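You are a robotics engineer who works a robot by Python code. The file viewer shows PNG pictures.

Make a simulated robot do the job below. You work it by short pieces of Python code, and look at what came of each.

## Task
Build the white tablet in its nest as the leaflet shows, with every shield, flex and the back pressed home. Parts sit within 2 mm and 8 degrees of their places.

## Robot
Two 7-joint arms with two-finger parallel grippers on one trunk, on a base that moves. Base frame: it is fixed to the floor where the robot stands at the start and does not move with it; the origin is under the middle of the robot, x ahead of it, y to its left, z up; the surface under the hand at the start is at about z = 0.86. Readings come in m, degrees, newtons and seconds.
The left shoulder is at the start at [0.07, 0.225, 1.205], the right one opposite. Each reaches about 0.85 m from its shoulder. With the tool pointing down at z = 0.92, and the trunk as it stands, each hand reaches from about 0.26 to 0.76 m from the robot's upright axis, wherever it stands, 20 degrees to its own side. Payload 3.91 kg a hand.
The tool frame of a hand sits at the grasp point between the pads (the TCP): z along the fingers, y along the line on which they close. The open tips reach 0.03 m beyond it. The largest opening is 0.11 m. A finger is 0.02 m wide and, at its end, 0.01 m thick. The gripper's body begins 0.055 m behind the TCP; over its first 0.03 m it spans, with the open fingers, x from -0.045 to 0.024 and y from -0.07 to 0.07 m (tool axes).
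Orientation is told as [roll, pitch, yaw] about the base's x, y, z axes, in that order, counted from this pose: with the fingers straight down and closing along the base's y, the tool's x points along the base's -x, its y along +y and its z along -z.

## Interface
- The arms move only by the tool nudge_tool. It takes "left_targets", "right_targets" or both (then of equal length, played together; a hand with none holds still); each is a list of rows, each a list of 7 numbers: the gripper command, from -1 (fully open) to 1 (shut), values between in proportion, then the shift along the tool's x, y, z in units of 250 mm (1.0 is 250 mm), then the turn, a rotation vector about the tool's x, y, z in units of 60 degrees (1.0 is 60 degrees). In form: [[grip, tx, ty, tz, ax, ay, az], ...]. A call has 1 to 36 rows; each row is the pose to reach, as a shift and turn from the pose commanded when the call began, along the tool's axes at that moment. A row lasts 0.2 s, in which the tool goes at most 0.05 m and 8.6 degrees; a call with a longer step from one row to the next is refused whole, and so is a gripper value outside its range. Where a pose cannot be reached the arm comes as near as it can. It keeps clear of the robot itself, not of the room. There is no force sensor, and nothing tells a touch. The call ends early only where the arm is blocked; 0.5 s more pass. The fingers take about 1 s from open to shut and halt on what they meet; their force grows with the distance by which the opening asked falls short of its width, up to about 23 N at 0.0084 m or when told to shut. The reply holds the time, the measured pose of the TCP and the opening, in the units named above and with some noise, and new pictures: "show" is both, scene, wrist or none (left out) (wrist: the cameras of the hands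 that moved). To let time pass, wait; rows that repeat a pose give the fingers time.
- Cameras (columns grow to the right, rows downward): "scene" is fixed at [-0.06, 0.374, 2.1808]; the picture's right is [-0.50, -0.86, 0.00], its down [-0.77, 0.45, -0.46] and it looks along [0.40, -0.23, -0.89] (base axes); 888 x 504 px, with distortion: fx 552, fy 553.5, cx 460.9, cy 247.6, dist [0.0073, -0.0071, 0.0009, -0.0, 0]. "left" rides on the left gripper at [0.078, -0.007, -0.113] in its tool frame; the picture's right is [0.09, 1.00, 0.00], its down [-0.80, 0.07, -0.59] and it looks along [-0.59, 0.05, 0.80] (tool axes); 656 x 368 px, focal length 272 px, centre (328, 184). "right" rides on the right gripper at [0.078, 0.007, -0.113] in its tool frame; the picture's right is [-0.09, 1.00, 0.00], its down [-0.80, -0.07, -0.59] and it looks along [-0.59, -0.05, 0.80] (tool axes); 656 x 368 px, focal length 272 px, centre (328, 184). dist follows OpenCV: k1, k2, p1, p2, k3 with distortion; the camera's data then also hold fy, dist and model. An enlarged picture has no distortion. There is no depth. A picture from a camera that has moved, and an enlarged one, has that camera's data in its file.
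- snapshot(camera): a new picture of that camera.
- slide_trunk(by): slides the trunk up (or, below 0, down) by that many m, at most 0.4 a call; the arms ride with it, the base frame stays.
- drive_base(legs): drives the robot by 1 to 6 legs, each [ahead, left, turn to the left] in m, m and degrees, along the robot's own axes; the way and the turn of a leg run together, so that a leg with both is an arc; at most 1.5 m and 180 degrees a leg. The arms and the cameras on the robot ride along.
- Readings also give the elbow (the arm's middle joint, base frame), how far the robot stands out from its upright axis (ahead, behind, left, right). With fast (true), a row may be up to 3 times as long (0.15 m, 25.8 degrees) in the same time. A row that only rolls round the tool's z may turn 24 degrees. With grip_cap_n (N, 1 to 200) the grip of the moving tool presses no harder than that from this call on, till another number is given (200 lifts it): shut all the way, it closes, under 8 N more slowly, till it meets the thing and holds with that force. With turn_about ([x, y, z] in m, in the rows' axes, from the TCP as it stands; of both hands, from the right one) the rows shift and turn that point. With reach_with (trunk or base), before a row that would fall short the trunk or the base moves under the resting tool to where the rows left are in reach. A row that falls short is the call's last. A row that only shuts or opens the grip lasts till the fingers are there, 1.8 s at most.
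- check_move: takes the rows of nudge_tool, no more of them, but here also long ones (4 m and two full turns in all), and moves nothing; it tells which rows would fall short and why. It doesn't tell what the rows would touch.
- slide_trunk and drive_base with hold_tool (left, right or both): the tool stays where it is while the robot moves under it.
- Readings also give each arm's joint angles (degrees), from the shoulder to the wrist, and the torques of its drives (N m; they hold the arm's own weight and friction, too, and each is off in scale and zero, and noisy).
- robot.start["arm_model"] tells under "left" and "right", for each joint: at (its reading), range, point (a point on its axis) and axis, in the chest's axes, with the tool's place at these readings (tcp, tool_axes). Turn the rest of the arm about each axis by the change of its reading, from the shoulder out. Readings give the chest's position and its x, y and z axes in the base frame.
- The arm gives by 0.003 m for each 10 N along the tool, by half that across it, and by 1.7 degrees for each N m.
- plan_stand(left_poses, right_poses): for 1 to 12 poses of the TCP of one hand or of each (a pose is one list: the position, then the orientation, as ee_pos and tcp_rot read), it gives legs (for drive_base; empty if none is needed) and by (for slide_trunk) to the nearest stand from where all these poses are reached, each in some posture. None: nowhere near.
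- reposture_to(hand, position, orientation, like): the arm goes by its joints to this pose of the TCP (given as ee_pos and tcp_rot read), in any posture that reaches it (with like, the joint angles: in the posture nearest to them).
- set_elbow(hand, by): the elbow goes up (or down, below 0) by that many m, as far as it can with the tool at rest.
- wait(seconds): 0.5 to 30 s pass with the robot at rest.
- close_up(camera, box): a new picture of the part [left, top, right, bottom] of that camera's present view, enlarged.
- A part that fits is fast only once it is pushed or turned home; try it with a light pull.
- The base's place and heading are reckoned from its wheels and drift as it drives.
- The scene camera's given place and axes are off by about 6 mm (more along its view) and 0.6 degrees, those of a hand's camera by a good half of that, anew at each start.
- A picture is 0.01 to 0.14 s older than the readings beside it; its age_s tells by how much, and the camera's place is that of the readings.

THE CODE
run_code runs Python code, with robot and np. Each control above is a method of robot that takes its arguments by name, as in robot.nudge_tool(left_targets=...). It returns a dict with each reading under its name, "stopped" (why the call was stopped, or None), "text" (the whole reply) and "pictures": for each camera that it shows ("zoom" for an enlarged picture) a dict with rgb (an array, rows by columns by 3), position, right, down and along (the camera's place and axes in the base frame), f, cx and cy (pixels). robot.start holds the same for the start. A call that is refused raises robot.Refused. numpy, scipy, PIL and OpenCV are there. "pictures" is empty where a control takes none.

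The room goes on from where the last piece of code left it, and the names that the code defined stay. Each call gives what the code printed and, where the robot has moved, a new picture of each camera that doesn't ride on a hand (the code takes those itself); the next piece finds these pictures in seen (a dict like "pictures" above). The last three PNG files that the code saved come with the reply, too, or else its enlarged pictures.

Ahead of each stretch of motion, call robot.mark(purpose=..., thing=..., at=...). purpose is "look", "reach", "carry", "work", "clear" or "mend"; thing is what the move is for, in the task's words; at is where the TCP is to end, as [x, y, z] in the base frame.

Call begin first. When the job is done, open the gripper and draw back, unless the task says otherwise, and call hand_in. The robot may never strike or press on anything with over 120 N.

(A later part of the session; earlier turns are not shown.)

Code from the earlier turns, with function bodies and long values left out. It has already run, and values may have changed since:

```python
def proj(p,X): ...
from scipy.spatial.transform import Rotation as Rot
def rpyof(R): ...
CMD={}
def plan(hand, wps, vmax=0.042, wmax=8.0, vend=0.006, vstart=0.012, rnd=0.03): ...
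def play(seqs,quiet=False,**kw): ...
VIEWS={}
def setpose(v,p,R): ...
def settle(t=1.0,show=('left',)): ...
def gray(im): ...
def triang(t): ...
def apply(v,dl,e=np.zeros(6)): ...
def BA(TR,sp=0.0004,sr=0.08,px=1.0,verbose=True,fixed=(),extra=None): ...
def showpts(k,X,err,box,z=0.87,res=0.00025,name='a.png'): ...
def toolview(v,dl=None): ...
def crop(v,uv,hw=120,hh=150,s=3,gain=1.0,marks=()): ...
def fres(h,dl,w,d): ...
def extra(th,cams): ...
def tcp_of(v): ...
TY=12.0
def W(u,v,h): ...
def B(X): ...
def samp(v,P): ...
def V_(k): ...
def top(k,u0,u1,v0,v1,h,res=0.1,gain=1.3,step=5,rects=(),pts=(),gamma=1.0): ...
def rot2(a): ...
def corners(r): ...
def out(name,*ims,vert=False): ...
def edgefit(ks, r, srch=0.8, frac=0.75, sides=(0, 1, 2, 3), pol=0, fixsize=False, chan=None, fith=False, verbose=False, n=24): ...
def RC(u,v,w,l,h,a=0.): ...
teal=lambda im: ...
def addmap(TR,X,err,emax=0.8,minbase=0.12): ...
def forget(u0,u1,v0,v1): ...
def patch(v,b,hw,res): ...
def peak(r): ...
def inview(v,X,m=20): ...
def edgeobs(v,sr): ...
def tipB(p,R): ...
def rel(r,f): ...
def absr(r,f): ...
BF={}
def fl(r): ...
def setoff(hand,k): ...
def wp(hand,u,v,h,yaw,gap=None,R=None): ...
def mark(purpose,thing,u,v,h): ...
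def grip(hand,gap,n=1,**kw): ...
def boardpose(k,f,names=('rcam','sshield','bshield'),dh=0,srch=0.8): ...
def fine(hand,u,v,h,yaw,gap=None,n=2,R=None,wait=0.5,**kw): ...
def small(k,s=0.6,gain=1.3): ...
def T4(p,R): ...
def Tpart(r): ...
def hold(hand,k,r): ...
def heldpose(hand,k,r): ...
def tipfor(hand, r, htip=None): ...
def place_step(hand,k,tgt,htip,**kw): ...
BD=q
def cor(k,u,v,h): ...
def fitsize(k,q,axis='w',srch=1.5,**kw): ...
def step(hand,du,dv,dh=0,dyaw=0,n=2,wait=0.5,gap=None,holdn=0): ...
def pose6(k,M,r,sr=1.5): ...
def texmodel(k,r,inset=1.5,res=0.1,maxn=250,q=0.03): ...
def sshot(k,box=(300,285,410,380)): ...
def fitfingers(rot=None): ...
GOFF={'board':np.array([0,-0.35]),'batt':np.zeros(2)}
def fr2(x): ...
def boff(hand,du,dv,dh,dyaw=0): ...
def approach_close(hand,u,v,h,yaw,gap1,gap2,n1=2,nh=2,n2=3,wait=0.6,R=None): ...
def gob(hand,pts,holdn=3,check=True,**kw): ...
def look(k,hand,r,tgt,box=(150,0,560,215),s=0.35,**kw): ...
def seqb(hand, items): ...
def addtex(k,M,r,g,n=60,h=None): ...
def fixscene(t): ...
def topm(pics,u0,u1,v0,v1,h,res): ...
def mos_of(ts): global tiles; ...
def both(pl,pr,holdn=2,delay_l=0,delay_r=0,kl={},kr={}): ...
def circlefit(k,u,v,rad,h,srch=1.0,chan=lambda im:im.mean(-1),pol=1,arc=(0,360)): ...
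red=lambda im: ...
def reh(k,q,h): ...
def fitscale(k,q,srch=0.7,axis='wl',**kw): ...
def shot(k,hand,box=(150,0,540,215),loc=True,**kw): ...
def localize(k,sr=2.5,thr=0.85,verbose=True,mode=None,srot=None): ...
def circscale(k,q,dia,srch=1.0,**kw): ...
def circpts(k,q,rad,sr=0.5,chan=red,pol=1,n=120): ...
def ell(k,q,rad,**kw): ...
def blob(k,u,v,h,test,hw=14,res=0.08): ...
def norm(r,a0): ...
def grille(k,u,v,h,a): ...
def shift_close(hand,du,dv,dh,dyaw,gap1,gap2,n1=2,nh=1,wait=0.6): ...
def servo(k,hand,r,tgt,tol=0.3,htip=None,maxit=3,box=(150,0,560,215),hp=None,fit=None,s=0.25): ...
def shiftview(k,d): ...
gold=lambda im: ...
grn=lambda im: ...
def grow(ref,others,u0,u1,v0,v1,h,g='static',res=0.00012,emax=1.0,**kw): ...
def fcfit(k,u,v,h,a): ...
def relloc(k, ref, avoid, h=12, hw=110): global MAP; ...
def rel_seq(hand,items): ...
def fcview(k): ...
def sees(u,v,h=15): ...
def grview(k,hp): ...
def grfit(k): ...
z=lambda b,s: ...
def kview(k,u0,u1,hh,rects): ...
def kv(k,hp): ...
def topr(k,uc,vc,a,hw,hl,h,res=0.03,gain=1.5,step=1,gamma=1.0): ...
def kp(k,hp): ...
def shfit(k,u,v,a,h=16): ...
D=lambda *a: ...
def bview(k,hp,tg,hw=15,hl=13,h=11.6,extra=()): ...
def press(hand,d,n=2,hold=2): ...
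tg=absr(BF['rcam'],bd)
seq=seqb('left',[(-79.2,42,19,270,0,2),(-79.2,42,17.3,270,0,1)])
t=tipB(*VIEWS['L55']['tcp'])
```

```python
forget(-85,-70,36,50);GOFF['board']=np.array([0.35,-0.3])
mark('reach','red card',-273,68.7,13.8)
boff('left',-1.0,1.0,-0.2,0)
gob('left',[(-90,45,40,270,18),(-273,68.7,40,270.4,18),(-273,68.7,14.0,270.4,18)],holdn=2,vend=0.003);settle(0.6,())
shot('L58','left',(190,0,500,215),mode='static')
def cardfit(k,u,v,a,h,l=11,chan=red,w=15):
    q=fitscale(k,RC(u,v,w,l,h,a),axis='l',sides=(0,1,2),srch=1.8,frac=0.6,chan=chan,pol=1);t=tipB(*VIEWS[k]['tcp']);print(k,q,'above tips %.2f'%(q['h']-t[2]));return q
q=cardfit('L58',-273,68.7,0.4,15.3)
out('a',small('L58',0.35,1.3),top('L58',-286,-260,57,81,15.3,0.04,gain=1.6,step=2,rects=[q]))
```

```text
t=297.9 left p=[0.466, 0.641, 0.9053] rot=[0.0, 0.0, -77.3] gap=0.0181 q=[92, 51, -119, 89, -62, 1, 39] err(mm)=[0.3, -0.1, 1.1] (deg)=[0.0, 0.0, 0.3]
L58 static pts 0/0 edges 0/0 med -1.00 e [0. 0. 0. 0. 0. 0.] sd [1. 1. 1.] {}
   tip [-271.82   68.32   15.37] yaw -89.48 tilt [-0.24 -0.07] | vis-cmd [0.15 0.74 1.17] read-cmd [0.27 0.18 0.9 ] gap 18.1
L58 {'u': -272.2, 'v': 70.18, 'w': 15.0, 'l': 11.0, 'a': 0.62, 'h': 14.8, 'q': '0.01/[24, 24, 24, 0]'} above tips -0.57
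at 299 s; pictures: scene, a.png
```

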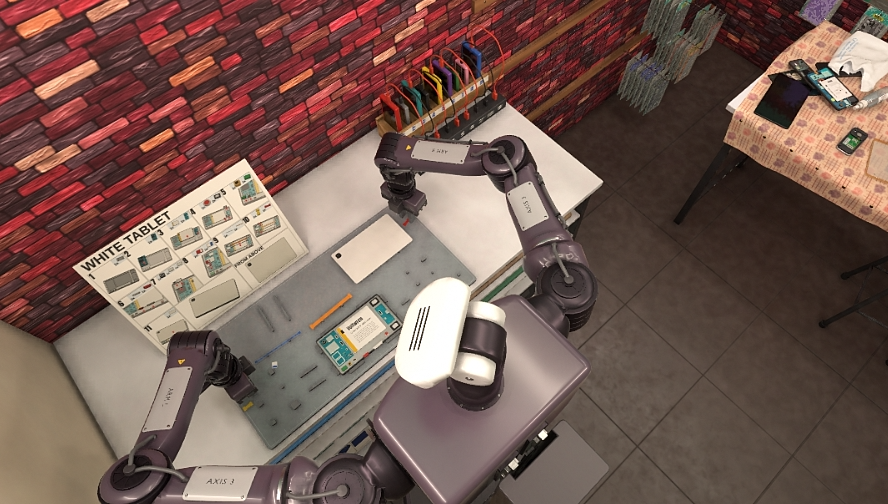

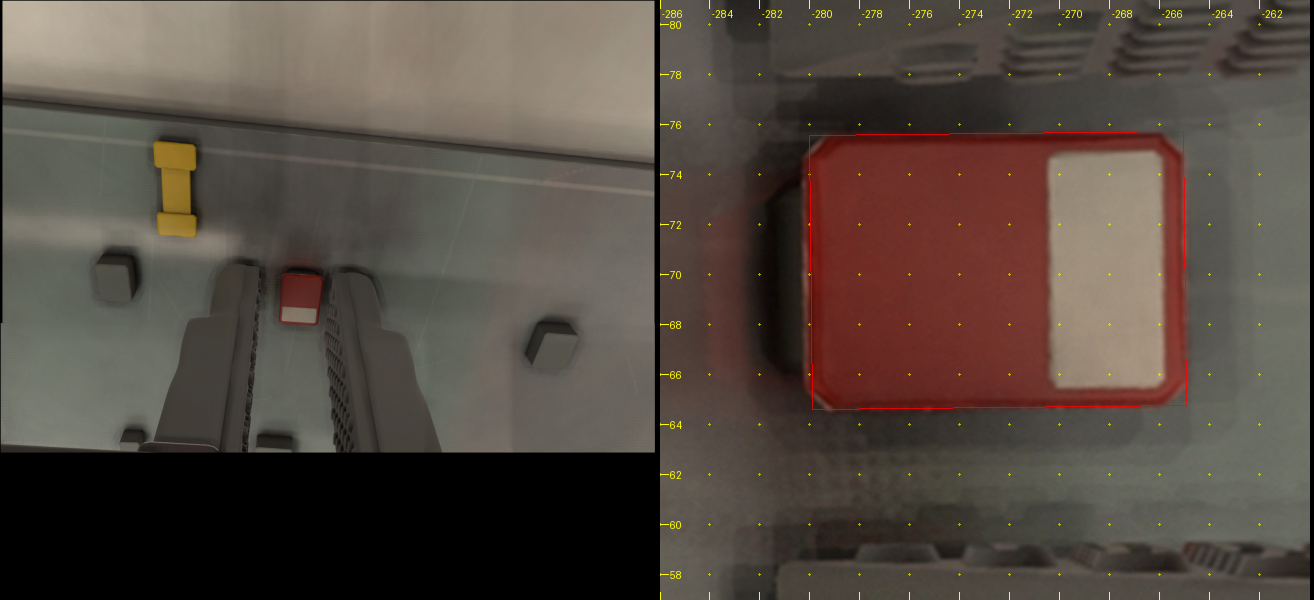

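```python
step('left',-0.6,1.8,-1.9,0,n=1)
shot('L59','left',(190,0,500,215),mode='static');relloc('L59','L58',None,h=12)
q=cardfit('L59',-272.3,70.2,0.6,15.3);t=tipB(*VIEWS['L59']['tcp'])
if 0.9<q['h']-t[2]<2.6 and abs(q['v']-t[1])<1.2:
    step('left',0,q['v']-t[1],0,0,n=1,gap=9.2,wait=0.7)
    shot('L60','left',(190,0,500,215),mode='static');relloc('L60','L58',None,h=12);k='L60'
else: k='L59'
t=tipB(*VIEWS[k]['tcp']);out('a',top('L58',-286,-260,57,81,15.3,0.04,gain=1.6,step=2),top(k,-286,-260,57,81,15.3,0.04,gain=1.6,step=2))
```

```text
t=299.1 left p=[0.4676, 0.6411, 0.9024] rot=[-0.1, 0.0, -77.3] gap=0.0181 q=[91, 50, -119, 88, -62, 2, 39] err(mm)=[0.3, -1.0, 0.1] (deg)=[-0.02, 0.1, 0.3]
extra time 0.4
L59 static pts 0/0 edges 0/0 med -1.00 e [0. 0. 0. 0. 0. 0.] sd [1. 1. 1.] {}
   tip [-273.59   69.51   13.26] yaw -89.50 tilt [-0.25  0.01] | vis-cmd [-0.99  0.14  0.96] read-cmd [ 0.99 -0.11  0.3 ] gap 18.1
L59 static pts 16/18 edges 0/0 med 0.20 e [ 1.01 -0.93 -0.29  0.   -0.01  0.01] sd [0.05 0.06 0.12] {}
   tip [-272.47   70.31   12.97] yaw -89.49 tilt [-0.24  0.01] | vis-cmd [0.13 0.93 0.67] read-cmd [ 0.99 -0.11  0.3 ] gap 18.1
L59 {'u': -272.26, 'v': 70.16, 'w': 15.0, 'l': 11.0, 'a': 0.53, 'h': 14.93, 'q': '0.01/[24, 24, 24, 0]'} above tips 1.96
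t=300.3 left p=[0.4661, 0.6429, 0.9029] rot=[-0.1, 0.0, -77.3] gap=0.0107 q=[91, 50, -119, 88, -62, 2, 39] err(mm)=[-1.1, 0.8, 0.6] (deg)=[-0.02, 0.1, 0.3]
extra time 0.5
L60 static pts 0/0 edges 0/0 med -1.00 e [0. 0. 0. 0. 0. 0.] sd [1. 1. 1.] {}
   tip [-273.8    69.51   13.52] yaw -89.50 tilt [-0.36 -0.05] | vis-cmd [-1.23  0.34  1.22] read-cmd [-0.74 -0.42  0.7 ] gap 10.2
L60 static pts 17/19 edges 0/0 med 0.28 e [ 1.1  -0.85 -0.32  0.   -0.    0.01] sd [0.06 0.06 0.12] {}
   tip [-272.74   70.4    13.2 ] yaw -89.49 tilt [-0.36 -0.05] | vis-cmd [-0.16  1.24  0.9 ] read-cmd [-0.74 -0.42  0.7 ] gap 10.2
at 301 s; pictures: scene, a.png
```

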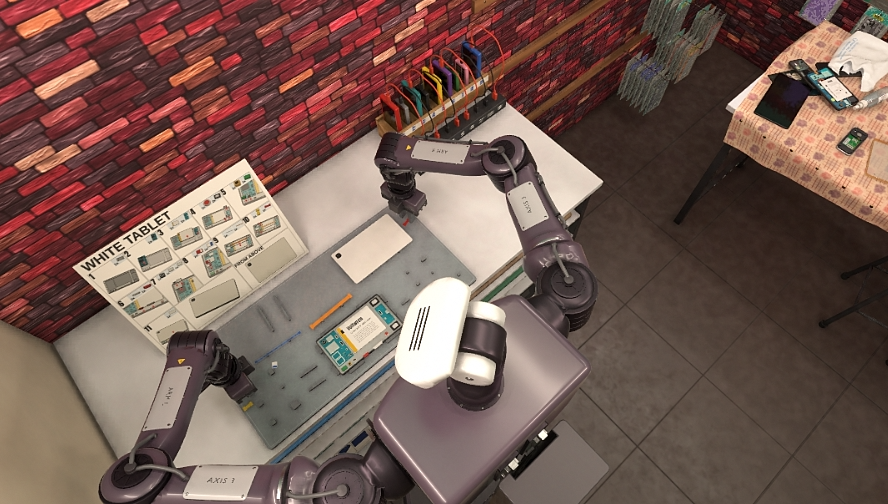

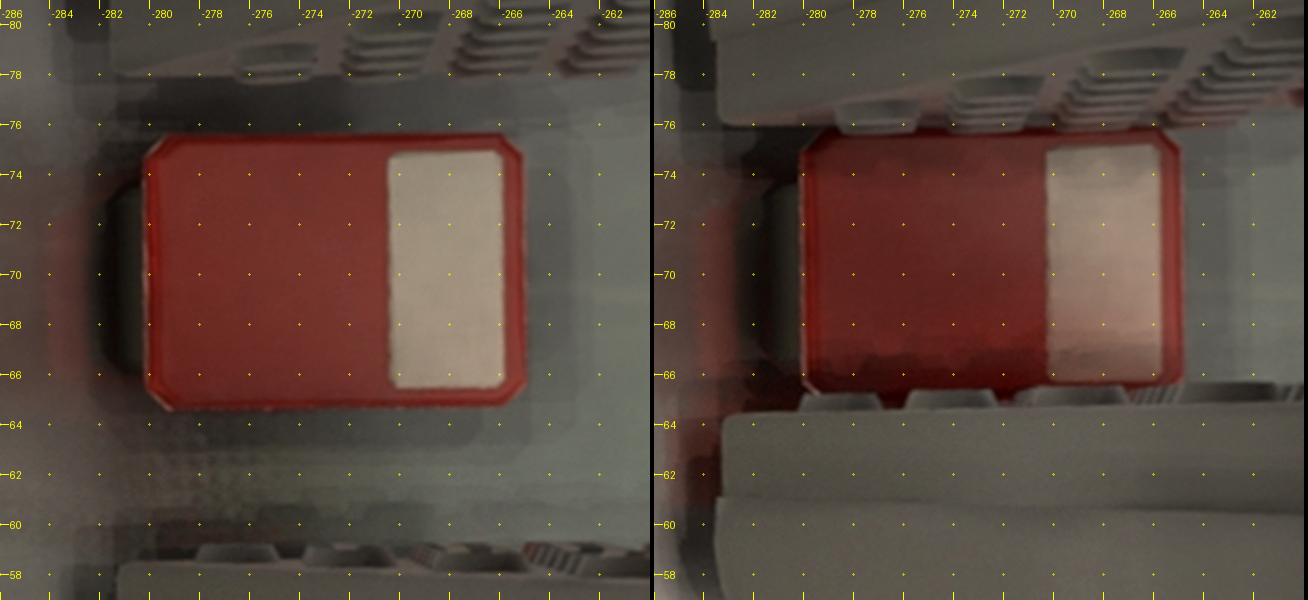

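```python
RCD=RC(-272.45,70.4,15,11,15.5,0.8);hold('left','L60',RCD)
bd=dict(BD,u=BD['u']+0.35,v=BD['v']-0.3);tg=absr(BF['slot1'],bd)
u,v,h,R=tipfor('left',tg,17);yaw=(rpyof(R)[2]-TY)%360;print(tg,u,v,yaw)
mark('carry','red card',u,v,14.2)
cl=CMD['left'];boff('left',-0.9,1.2,0.3,0)
sl=plan('left',[(cl['p']+[0,0,0.014],cl['R'],None)]+[wp('left',*p) for p in [(-262,66,38,270),(u-3,v+1,38,yaw),(u,v,30,yaw),(u,v,16.8,yaw)]],vend=0.003,vstart=0.006)
play({'left':sl+[sl[-1]]*2});settle(0.6,())
hp=look('L61','left',RCD,tg,box=(150,0,520,215))
def slotfit(k,nm):
    g=VIEWS[k]['goff'].get('board',GOFF['board']);return dict(absr(BF[nm],dict(BD,u=BD['u']+g[0],v=BD['v']+g[1])),h=12.8)
tg=slotfit('L61','slot1');print(tg);bview('L61',hp,tg,hw=14,hl=10,h=12.8)
```

```text
in tool [-2.90e-01 -2.00e-02  2.77e+01]
{'u': np.float64(-75.12), 'v': np.float64(-5.56), 'w': 15.59, 'l': 11.57, 'a': -0.12, 'h': 16.79, 'q': '0.01/[72, 72, 72, 72]'} -75.40710706058698 -5.550462096837194 269.59316037703786
t=304.2 left p=[0.436, 0.432, 0.907] rot=[-0.2, 0.1, -78.5] gap=0.0102 q=[89, 30, -113, 104, -67, -6, 72] err(mm)=[2.1, -0.5, 0.5] (deg)=[0.06, 0.22, -0.09]
L61 frame pts 39/46 edges 25/26 med 0.53 e [0.49 0.28 0.85 0.03 0.   0.09] sd [0.07 0.07 0.12] {'board': [0.35, -0.23]}
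   tip [-74.49  -5.06  17.41] yaw -90.33 tilt [-0.38  0.03] | vis-cmd [0.04 1.89 0.91] read-cmd [0.78 1.87 0.4 ] gap 10.2
   part (-74.20, -5.07) h 19.71  ERR du 0.92 dv 0.49 da 0.08 tilt [0.08, 0.02]
{'u': np.float64(-75.12), 'v': np.float64(-5.49), 'w': 15.59, 'l': 11.57, 'a': -0.12, 'h': 12.8, 'q': '0.01/[72, 72, 72, 72]'}
at 305 s; pictures: scene, a.png
```

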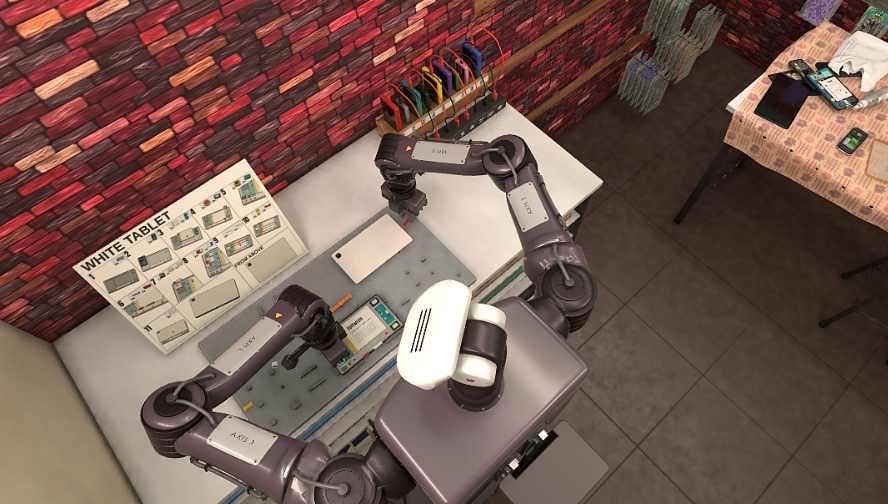

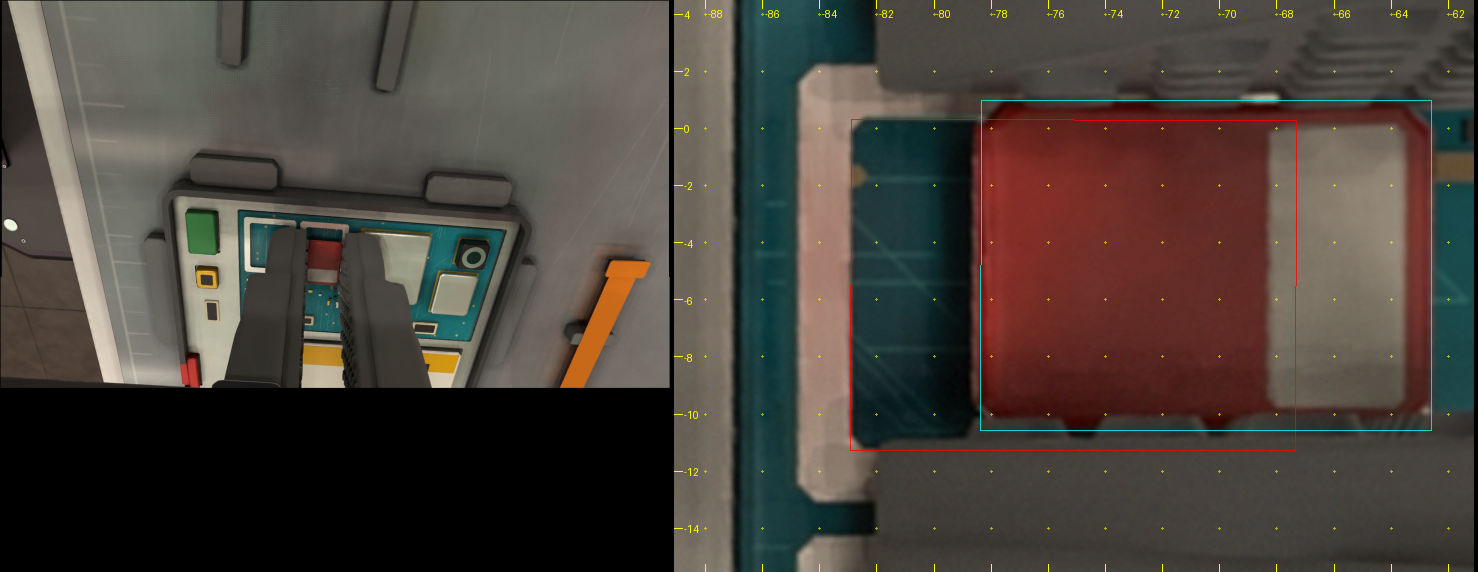

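```python
step('left',-0.9,-0.42,-3.2,0,n=1)
hp=look('L62','left',RCD,tg,box=(150,0,520,215));bview('L62',hp,tg,hw=14,hl=10,h=12.8)
```

```text
t=305.4 left p=[0.4347, 0.4363, 0.9034] rot=[-0.2, 0.1, -78.5] gap=0.0102 q=[89, 31, -114, 104, -67, -7, 72] err(mm)=[1.4, 3.0, 0.1] (deg)=[0.06, 0.22, -0.09]
extra time 0.4
L62 frame pts 24/28 edges 24/24 med 0.33 e [0.73 1.16 0.94 0.01 0.   0.14] sd [0.07 0.07 0.11] {'board': [0.4, -0.26]}
   tip [-76.66  -5.03  14.13] yaw -90.30 tilt [-0.29  0.15] | vis-cmd [-1.18  2.29  0.83] read-cmd [-2.68  1.99  0.1 ] gap 10.2
   part (-76.37, -5.04) h 16.43  ERR du -1.25 dv 0.45 da 0.10 tilt [0.19, -0.07]
at 310 s; pictures: scene, a.png
```

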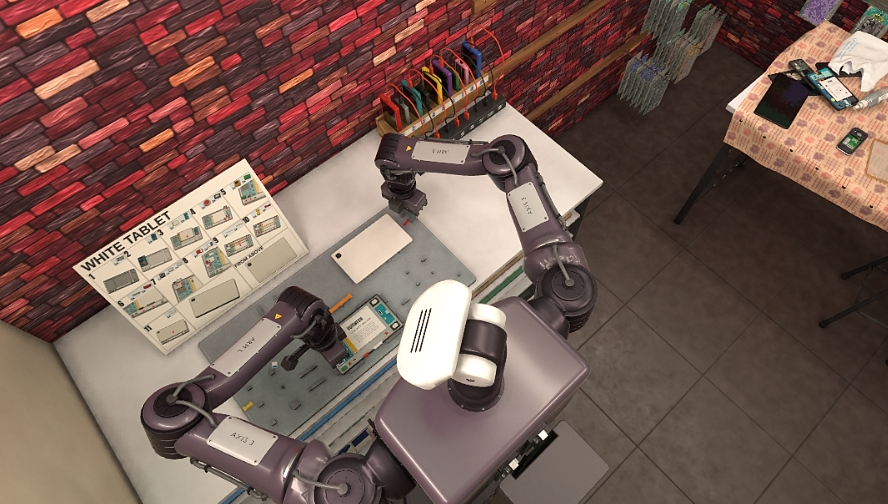

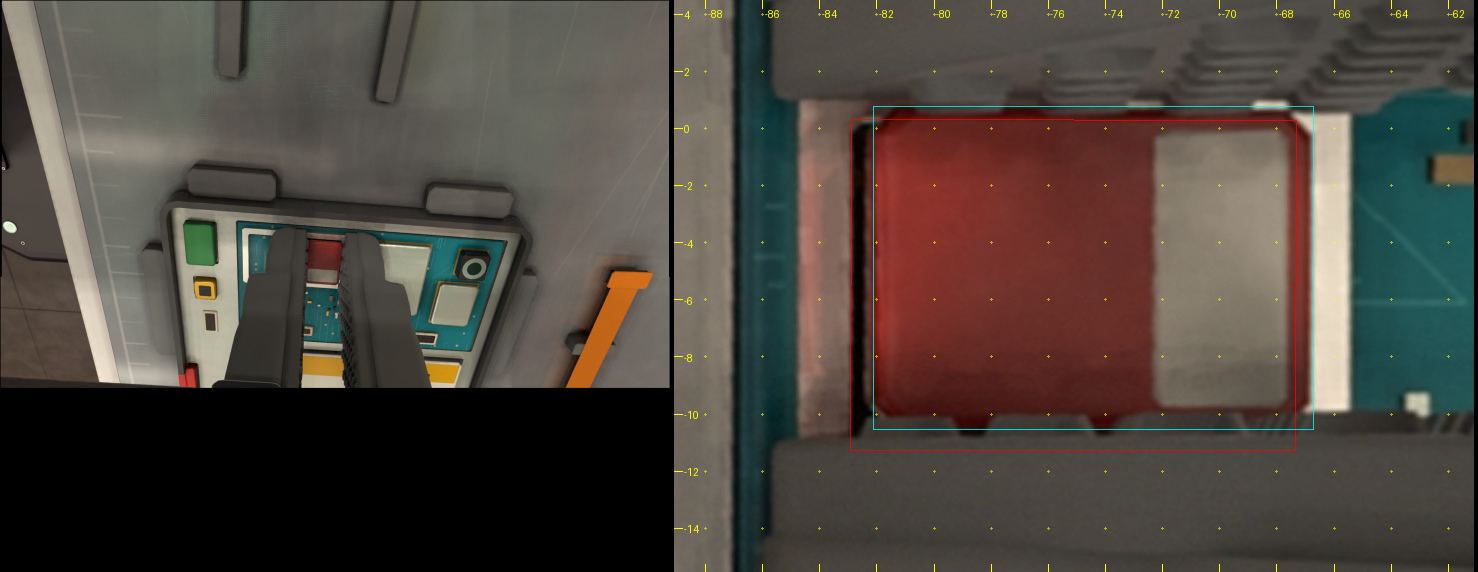

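```python
step('left',1.0,-0.4,0,0,n=1,gap=15,wait=0.6)
shot('L63','left',(150,0,520,215));tg=slotfit('L63','slot1')
q=edgefit('L63',RC(tg['u'],tg['v'],15,11,12.6,0),srch=1.5,frac=0.6,chan=red,pol=1);print(q)
bview('L63',q,tg,hw=14,hl=10,h=12.8)
```

```text
t=311.1 left p=[0.4354, 0.4341, 0.9048] rot=[-0.3, 0.1, -78.4] gap=0.0152 q=[89, 31, -114, 104, -67, -7, 72] err(mm)=[2.3, 1.9, 1.5] (deg)=[0.04, 0.31, 0.01]
extra time 4.7
L63 frame pts 46/52 edges 24/24 med 0.47 e [0.83 1.14 0.89 0.02 0.01 0.14] sd [0.07 0.07 0.11] {'board': [0.36, -0.34]}
   tip [-76.2   -5.31  14.45] yaw -90.32 tilt [-0.36  0.17] | vis-cmd [-1.7   2.44  1.14] read-cmd [-1.38  2.62  1.4 ] gap 15.2
{'u': -75.88, 'v': -5.4, 'w': 14.49, 'l': 10.97, 'a': -0.26, 'h': 12.6, 'q': '0.01/[24, 24, 24, 24]'}
at 318 s; pictures: scene, a.png
```

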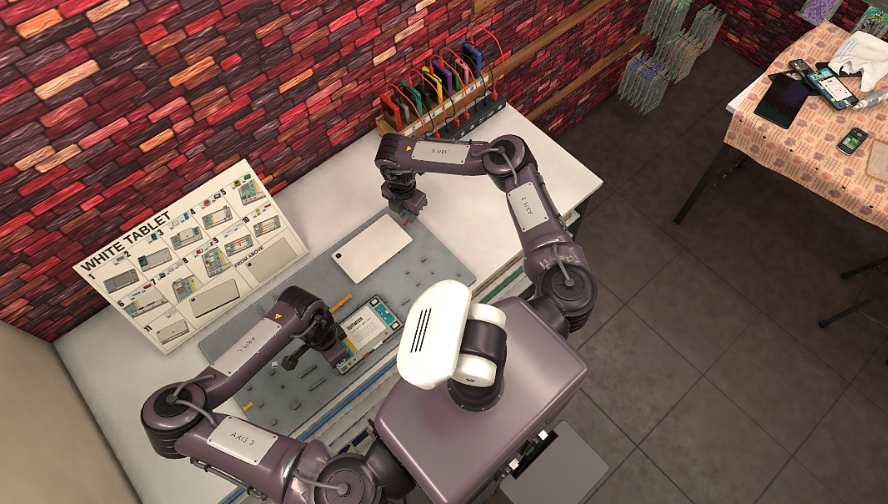

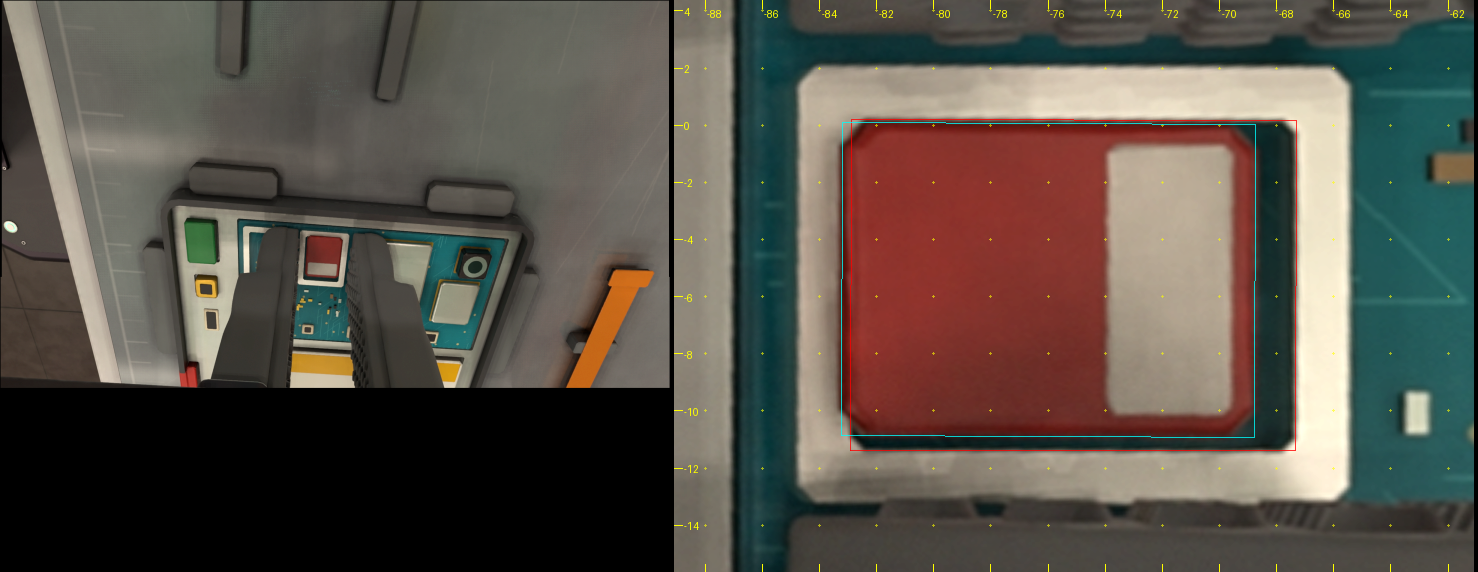

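```python
mark('mend','red card',-74.5,-5.7,13.3)
boff('left',-1.3,2.3,0.95,0)
seq=seqb('left',[(-76.2,-5.5,16,270,0,2),(-76.2,-5.5,13.25,270,0,2),(-74.2,-5.8,13.25,270,0,2),(-74.2,-5.8,16,270,0,1),(-76,-6,24,270,18,1)])
play({'left':seq});settle(0.5,())
shot('L64','left',(150,0,520,215));tg=slotfit('L64','slot1')
q=edgefit('L64',RC(tg['u'],tg['v'],15,11,12.6,0),srch=1.2,frac=0.6,chan=red,pol=1);print(q,tg)
bview('L64',q,tg,hw=14,hl=10,h=12.8)
```

```text
t=320.2 left p=[0.432, 0.4323, 0.9141] rot=[-0.1, -0.2, -77.8] gap=0.0182 q=[89, 31, -113, 106, -68, -7, 73] err(mm)=[-0.4, -0.0, 1.0] (deg)=[-0.22, 0.06, 0.2]
L64 frame pts 51/56 edges 24/24 med 0.36 e [-0.47  0.25  1.1   0.02  0.01  0.11] sd [0.08 0.08 0.13] {'board': [0.34, -0.34]}
   tip [-75.17  -7.83  23.14] yaw -89.81 tilt [-0.08 -0.15] | vis-cmd [-0.55  0.51  0.09] read-cmd [-0.13 -0.33  1.15] gap 18.2
{'u': -75.33, 'v': -5.73, 'w': 14.79, 'l': 10.91, 'a': 0.04, 'h': 12.6, 'q': '0.01/[24, 24, 24, 24]'} {'u': np.float64(-75.13), 'v': np.float64(-5.6), 'w': 15.59, 'l': 11.57, 'a': -0.12, 'h': 12.8, 'q': '0.01/[72, 72, 72, 72]'}
at 321 s; pictures: scene, a.png
```

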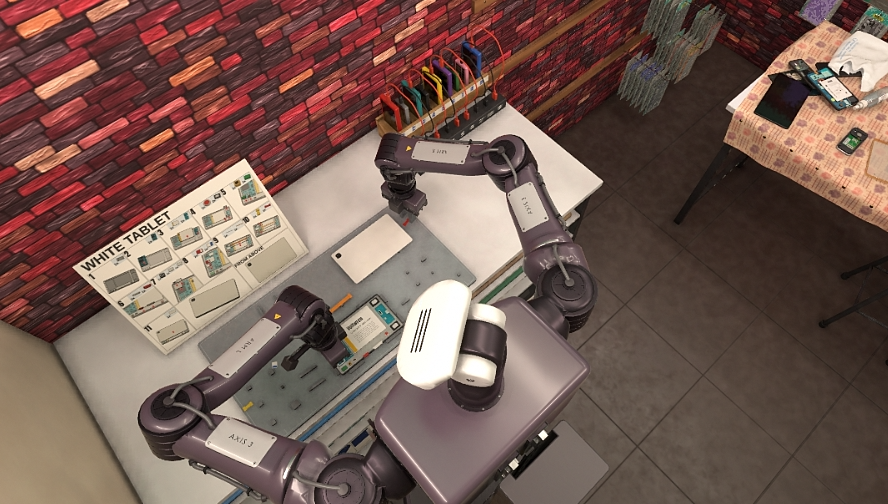

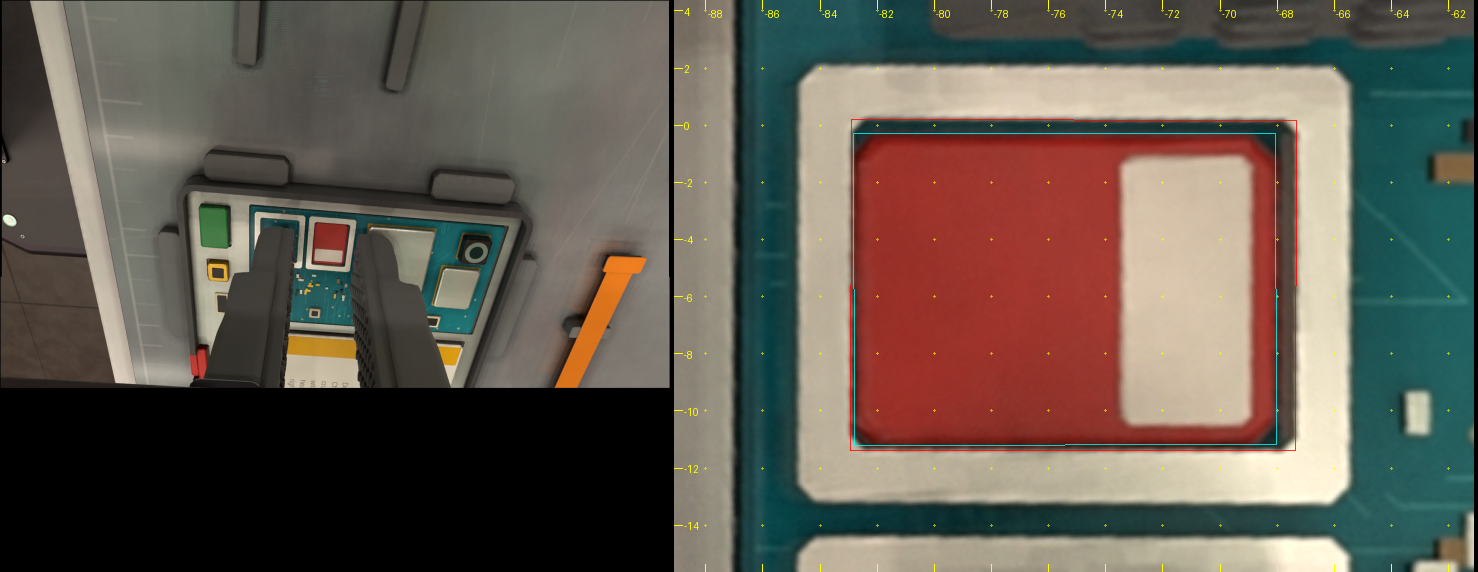

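```python
forget(-84,-66,-12,1)
q=edgefit('L50',RC(-199.5,76.7,15,12,9,57),srch=1.0,frac=0.5,pol=1,sides=(0,1,2));print(q)
mark('reach','white and blue card',-197.9,79.2,8.6)
boff('left',-0.6,0.8,0,0)
gob('left',[(-85,0,38,262,18),(-195,77,36,155,18),(-197.9,79.2,24,147,18),(-197.9,79.2,12,147,18)],holdn=2,vend=0.003);settle(0.6,())
shot('L65','left',(190,0,500,215),mode='static');t=tipB(*VIEWS['L65']['tcp'])
out('a',small('L65',0.35,1.3),topr('L65',t[0],t[1],237,15,12,9.0,res=0.04,gain=1.5,step=2))
```

```text
{'u': -199.59, 'v': 76.51, 'w': 14.97, 'l': 11.82, 'a': 56.37, 'h': 9.0, 'q': '0.01/[24, 24, 24, 0]'}
t=325.0 left p=[0.4925, 0.5714, 0.9007] rot=[-0.1, -0.2, 159.2] gap=0.0182 q=[97, 38, -126, 90, -59, 5, -72] err(mm)=[0.8, 1.1, -1.3] (deg)=[0.16, 0.15, 0.2]
L65 static pts 0/0 edges 0/0 med -1.00 e [0. 0. 0. 0. 0. 0.] sd [1. 1. 1.] {}
   tip [-199.61   78.69   11.93] yaw 147.18 tilt [-0.04 -0.17] | vis-cmd [-2.24  0.35 -0.07] read-cmd [-1.01  1.07 -1.  ] gap 18.2
at 326 s; pictures: scene, a.png
```

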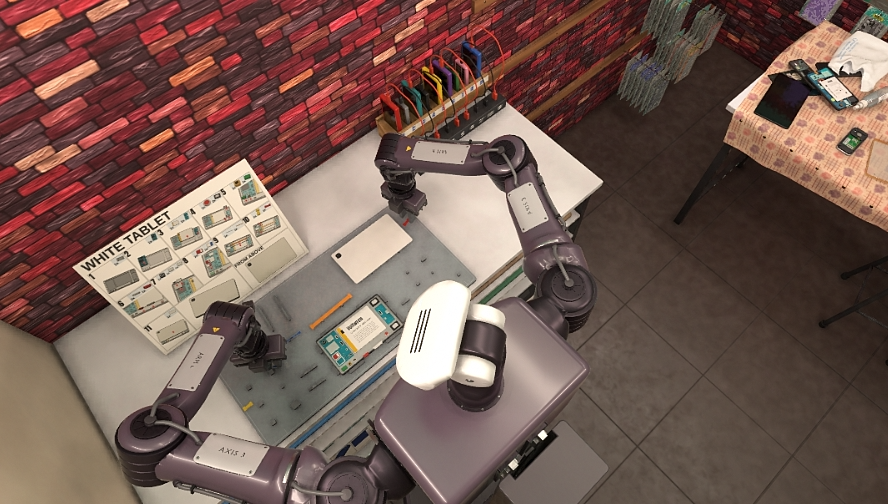

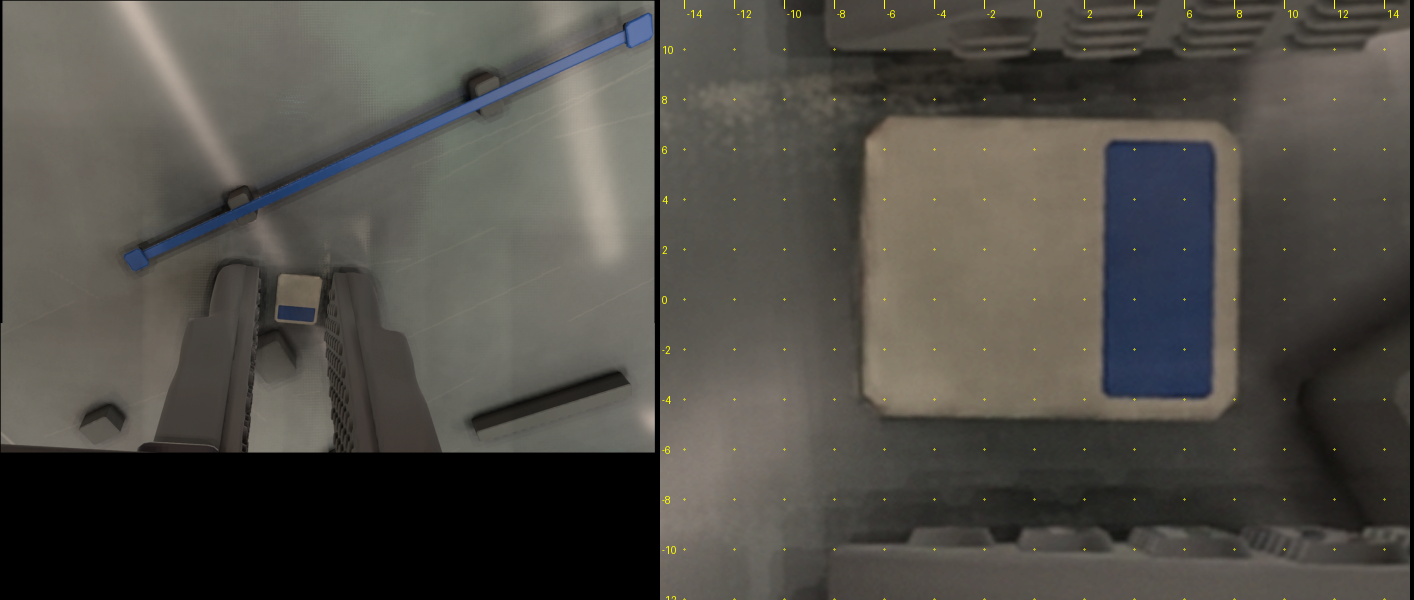

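```python
c=CMD['left'];Rn=Rot.from_euler('z',-0.5,degrees=True).as_matrix()@c['R']
play({'left':[(c['p']+D(1.7,0.33,-2),Rn,c['g']),(c['p']+D(1.7,0.33,-3.8),Rn,c['g'])]})
shot('L66','left',(190,0,500,215),mode='static');relloc('L66','L65',None,h=11)
t=tipB(*VIEWS['L66']['tcp'])
out('a',topr('L66',t[0],t[1],236.6,15,12,9.0,res=0.04,gain=1.5,step=2))
```

```text
t=326.3 left p=[0.4927, 0.5701, 0.8983] rot=[0.1, -0.2, 158.7] gap=0.0182 q=[96, 38, -126, 90, -58, 5, -72] err(mm)=[0.4, 1.4, 0.1] (deg)=[-0.02, 0.22, 0.2]
L66 static pts 0/0 edges 0/0 med -1.00 e [0. 0. 0. 0. 0. 0.] sd [1. 1. 1.] {}
   tip [-197.18   79.3     8.04] yaw 146.66 tilt [-0.06 -0.18] | vis-cmd [-1.51  0.63 -0.16] read-cmd [-1.3   0.64  0.1 ] gap 18.2
L66 static pts 32/34 edges 0/0 med 0.42 e [-0.69  0.29  0.15 -0.01  0.01  0.01] sd [0.04 0.04 0.08] {}
   tip [-197.61   78.68    8.19] yaw 146.66 tilt [-0.05 -0.19] | vis-cmd [-1.93  0.02 -0.01] read-cmd [-1.3   0.64  0.1 ] gap 18.2
at 327 s; pictures: scene, a.png
```

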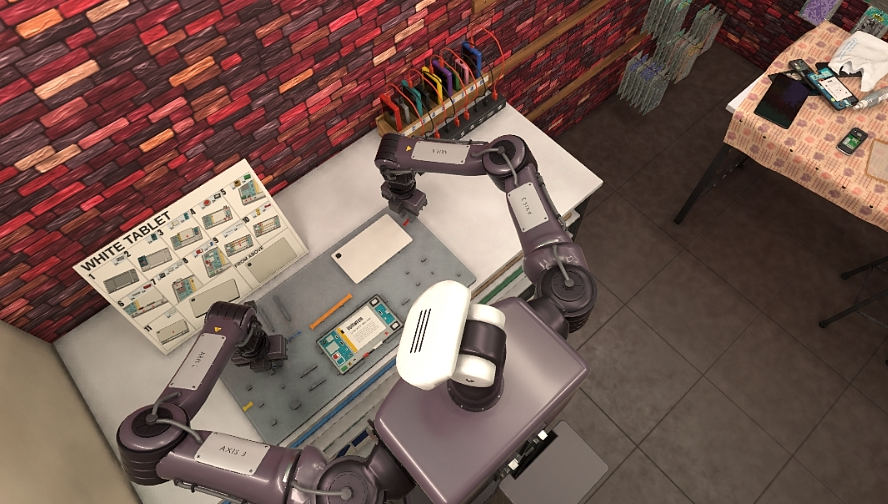

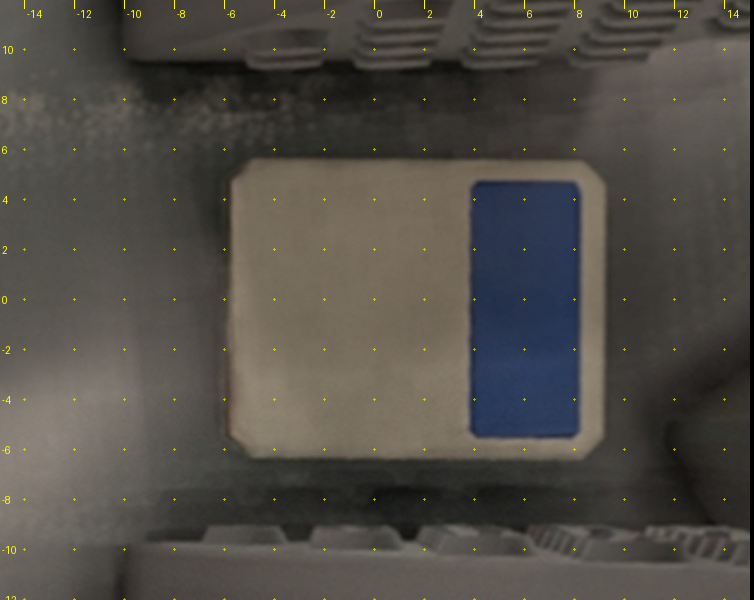

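```python
play({'left':rel_seq('left',[(-0.25,0.15,-0.6,None),(-0.25,0.15,-0.6,10.2)])});settle(0.6,('left',))
shot('L67','left',(190,0,500,215),mode='static');relloc('L67','L65',None,h=11)
t=tipB(*VIEWS['L67']['tcp'])
out('a',topr('L67',t[0],t[1],236.6,15,12,9.0,res=0.04,gain=1.5,step=2))
```

```text
t=327.7 left p=[0.493, 0.5696, 0.8985] rot=[0.1, -0.3, 158.7] gap=0.0098 q=[96, 38, -126, 89, -58, 5, -72] err(mm)=[0.6, 0.6, 0.9] (deg)=[0.02, 0.32, 0.2]
t=328.6 left p=[0.4934, 0.5693, 0.8978] rot=[0.1, -0.2, 158.7] gap=0.0098 q=[96, 38, -126, 89, -58, 5, -72] err(mm)=[1.0, 0.3, 0.2] (deg)=[-0.02, 0.22, 0.2]
L67 static pts 0/0 edges 0/0 med -1.00 e [0. 0. 0. 0. 0. 0.] sd [1. 1. 1.] {}
   tip [-196.83   80.45    7.77] yaw 146.69 tilt [ 0.04 -0.27] | vis-cmd [-0.92  1.69  0.17] read-cmd [-0.12  1.01  0.2 ] gap 9.8
L67 static pts 31/33 edges 0/0 med 0.55 e [-1.25 -0.19  0.58 -0.01 -0.   -0.03] sd [0.05 0.05 0.08] {}
   tip [-196.9    79.19    8.35] yaw 146.66 tilt [ 0.05 -0.26] | vis-cmd [-1.    0.43  0.75] read-cmd [-0.12  1.01  0.2 ] gap 9.8
at 335 s; pictures: scene, a.png
```

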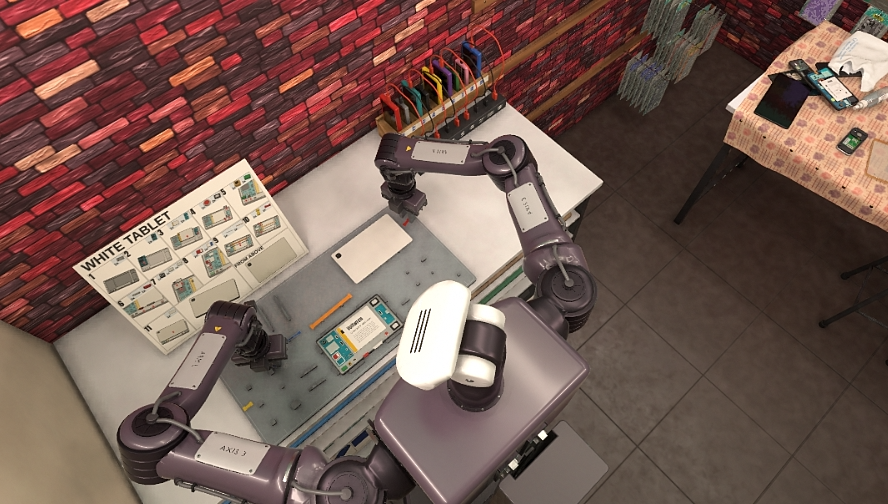

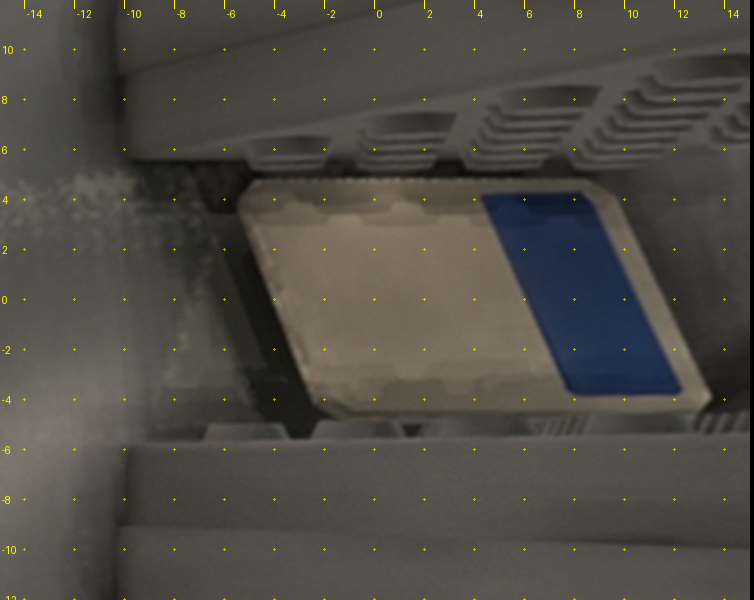

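```python
mark('mend','white and blue card',-197.3,79,8.4)
step('left',0,0,0.45,0,n=1,gap=15.5,wait=0.6)
shot('L68','left',(190,0,500,215),mode='static');relloc('L68','L65',None,h=11)
t=tipB(*VIEWS['L68']['tcp'])
out('a',topr('L68',t[0],t[1],236.6,15,12,9.0,res=0.04,gain=1.5,step=2))
v=VIEWS['L67'];p=proj(v,W(*tipB(*v['tcp'])))[0];out('b',crop(v,p+[0,-30],hw=260,hh=150,s=3,gain=2.2))
```

```text
t=336.3 left p=[0.4924, 0.571, 0.8987] rot=[0.1, -0.3, 158.7] gap=0.0159 q=[96, 38, -126, 89, -58, 5, -72] err(mm)=[-0.0, 2.0, 0.7] (deg)=[0.02, 0.32, 0.2]
extra time 7.5
L68 static pts 0/0 edges 0/0 med -1.00 e [0. 0. 0. 0. 0. 0.] sd [1. 1. 1.] {}
   tip [-197.27   79.97    8.38] yaw 146.62 tilt [ 0.05 -0.34] | vis-cmd [-1.35  1.25  0.33] read-cmd [-1.99  0.39  0.65] gap 15.9
L68 static pts 32/34 edges 0/0 med 0.49 e [-0.37  0.24  0.22 -0.   -0.    0.02] sd [0.04 0.05 0.08] {}
   tip [-197.59   79.66    8.59] yaw 146.64 tilt [ 0.05 -0.34] | vis-cmd [-1.66  0.94  0.54] read-cmd [-1.99  0.39  0.65] gap 15.9
at 337 s; pictures: scene, a.png, b.png
```

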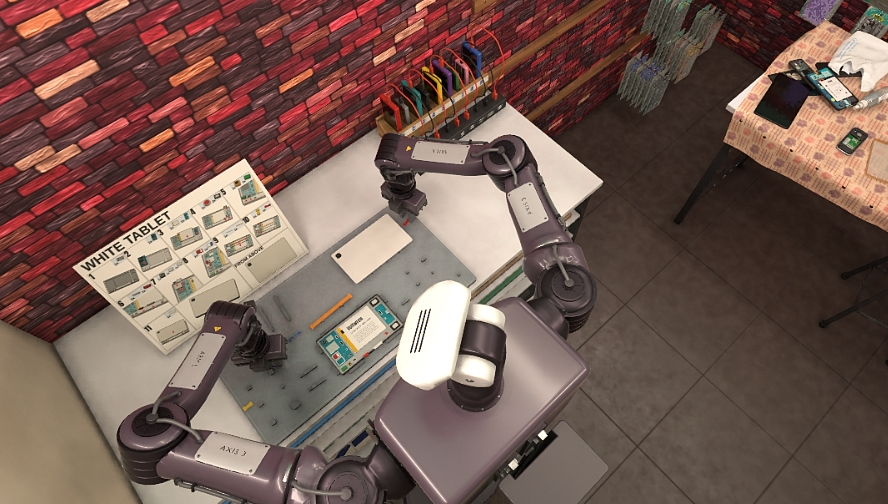

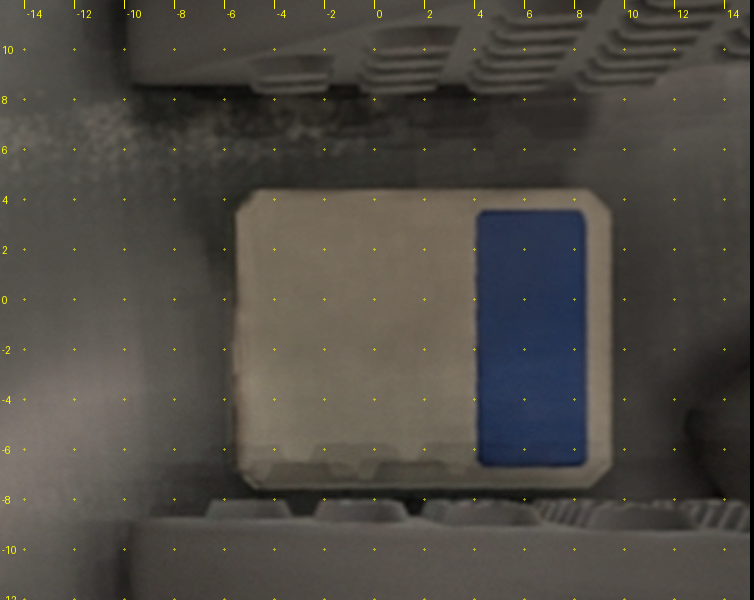

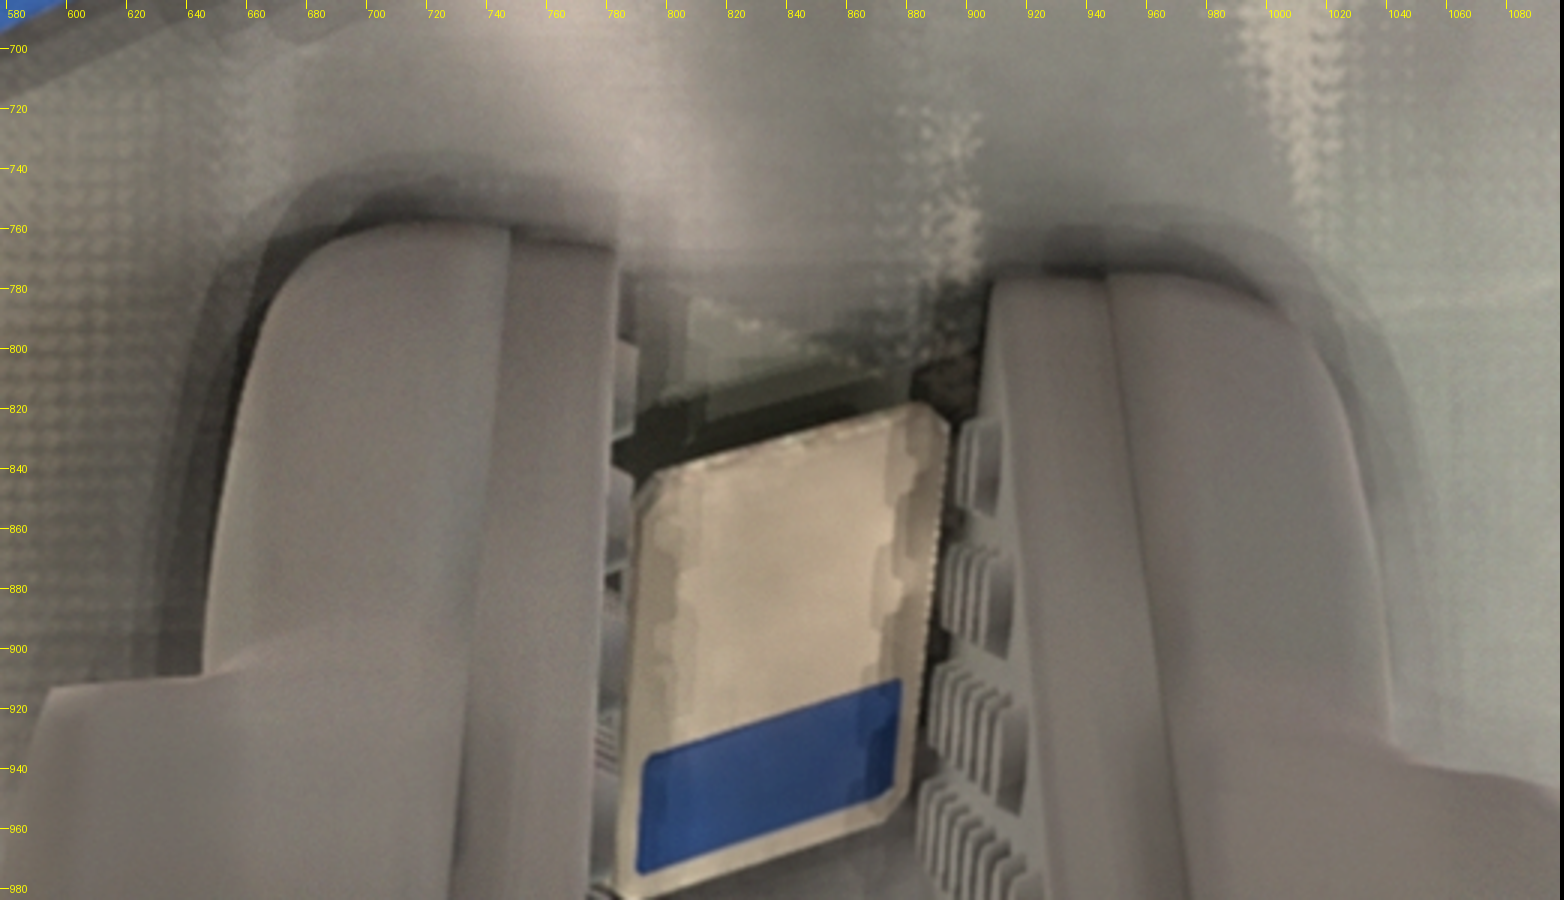

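```python
d=rot2(236.6)@np.array([0.0,-1.55])
step('left',d[0],d[1],-0.25,0,n=1,wait=0)
shot('L69','left',(190,0,500,215),mode='static');relloc('L69','L65',None,h=11)
r=grip('left',10.9,grip_cap_n=3);settle(0.6,('left',))
shot('L70','left',(190,0,500,215),mode='static');relloc('L70','L65',None,h=11)
ims=[]
for k in ('L69','L70'): t=tipB(*VIEWS[k]['tcp']);ims.append(topr(k,t[0],t[1],236.6,15,12,9.0,res=0.04,gain=1.5,step=2))
out('a',*ims)
```

```text
t=337.4 left p=[0.4938, 0.5712, 0.8993] rot=[0.1, -0.3, 158.7] gap=0.0159 q=[96, 38, -126, 89, -58, 5, -72] err(mm)=[0.8, 0.8, 1.5] (deg)=[0.02, 0.32, 0.2]
extra time 0.3
L69 static pts 0/0 edges 0/0 med -1.00 e [0. 0. 0. 0. 0. 0.] sd [1. 1. 1.] {}
   tip [-197.44   79.98    9.22] yaw 146.63 tilt [ 0.08 -0.29] | vis-cmd [-0.25  0.4   1.42] read-cmd [-0.6   0.94  1.5 ] gap 15.9
L69 static pts 34/35 edges 0/0 med 0.43 e [-0.21  0.35 -0.6   0.01  0.    0.  ] sd [0.04 0.04 0.08] {}
   tip [-197.83   79.85    8.61] yaw 146.64 tilt [ 0.08 -0.3 ] | vis-cmd [-0.63  0.27  0.81] read-cmd [-0.6   0.94  1.5 ] gap 15.9
t=338.4 left p=[0.4927, 0.5714, 0.8979] rot=[0.2, 0.0, 158.6] gap=0.0097 q=[96, 38, -126, 90, -58, 5, -72] err(mm)=[-0.3, 1.0, 0.1] (deg)=[-0.19, 0.07, 0.1]
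t=339.3 left p=[0.4926, 0.5717, 0.8982] rot=[-0.2, 0.2, 158.6] gap=0.0138 q=[96, 38, -126, 90, -58, 5, -72] err(mm)=[-0.4, 1.3, 0.4] (deg)=[0.11, -0.26, 0.1]
L70 static pts 0/0 edges 0/0 med -1.00 e [0. 0. 0. 0. 0. 0.] sd [1. 1. 1.] {}
   tip [-198.6    79.46    8.41] yaw 146.68 tilt [-0.22  0.04] | vis-cmd [-1.38 -0.36  0.61] read-cmd [-1.34 -0.13  0.4 ] gap 13.8
L70 static pts 37/38 edges 0/0 med 0.24 e [ 0.07  0.31  0.2  -0.03 -0.02 -0.05] sd [0.04 0.04 0.07] {}
   tip [-198.87   79.59    8.61] yaw 146.63 tilt [-0.2   0.07] | vis-cmd [-1.66 -0.23  0.81] read-cmd [-1.34 -0.13  0.4 ] gap 13.8
at 340 s; pictures: scene, a.png
```

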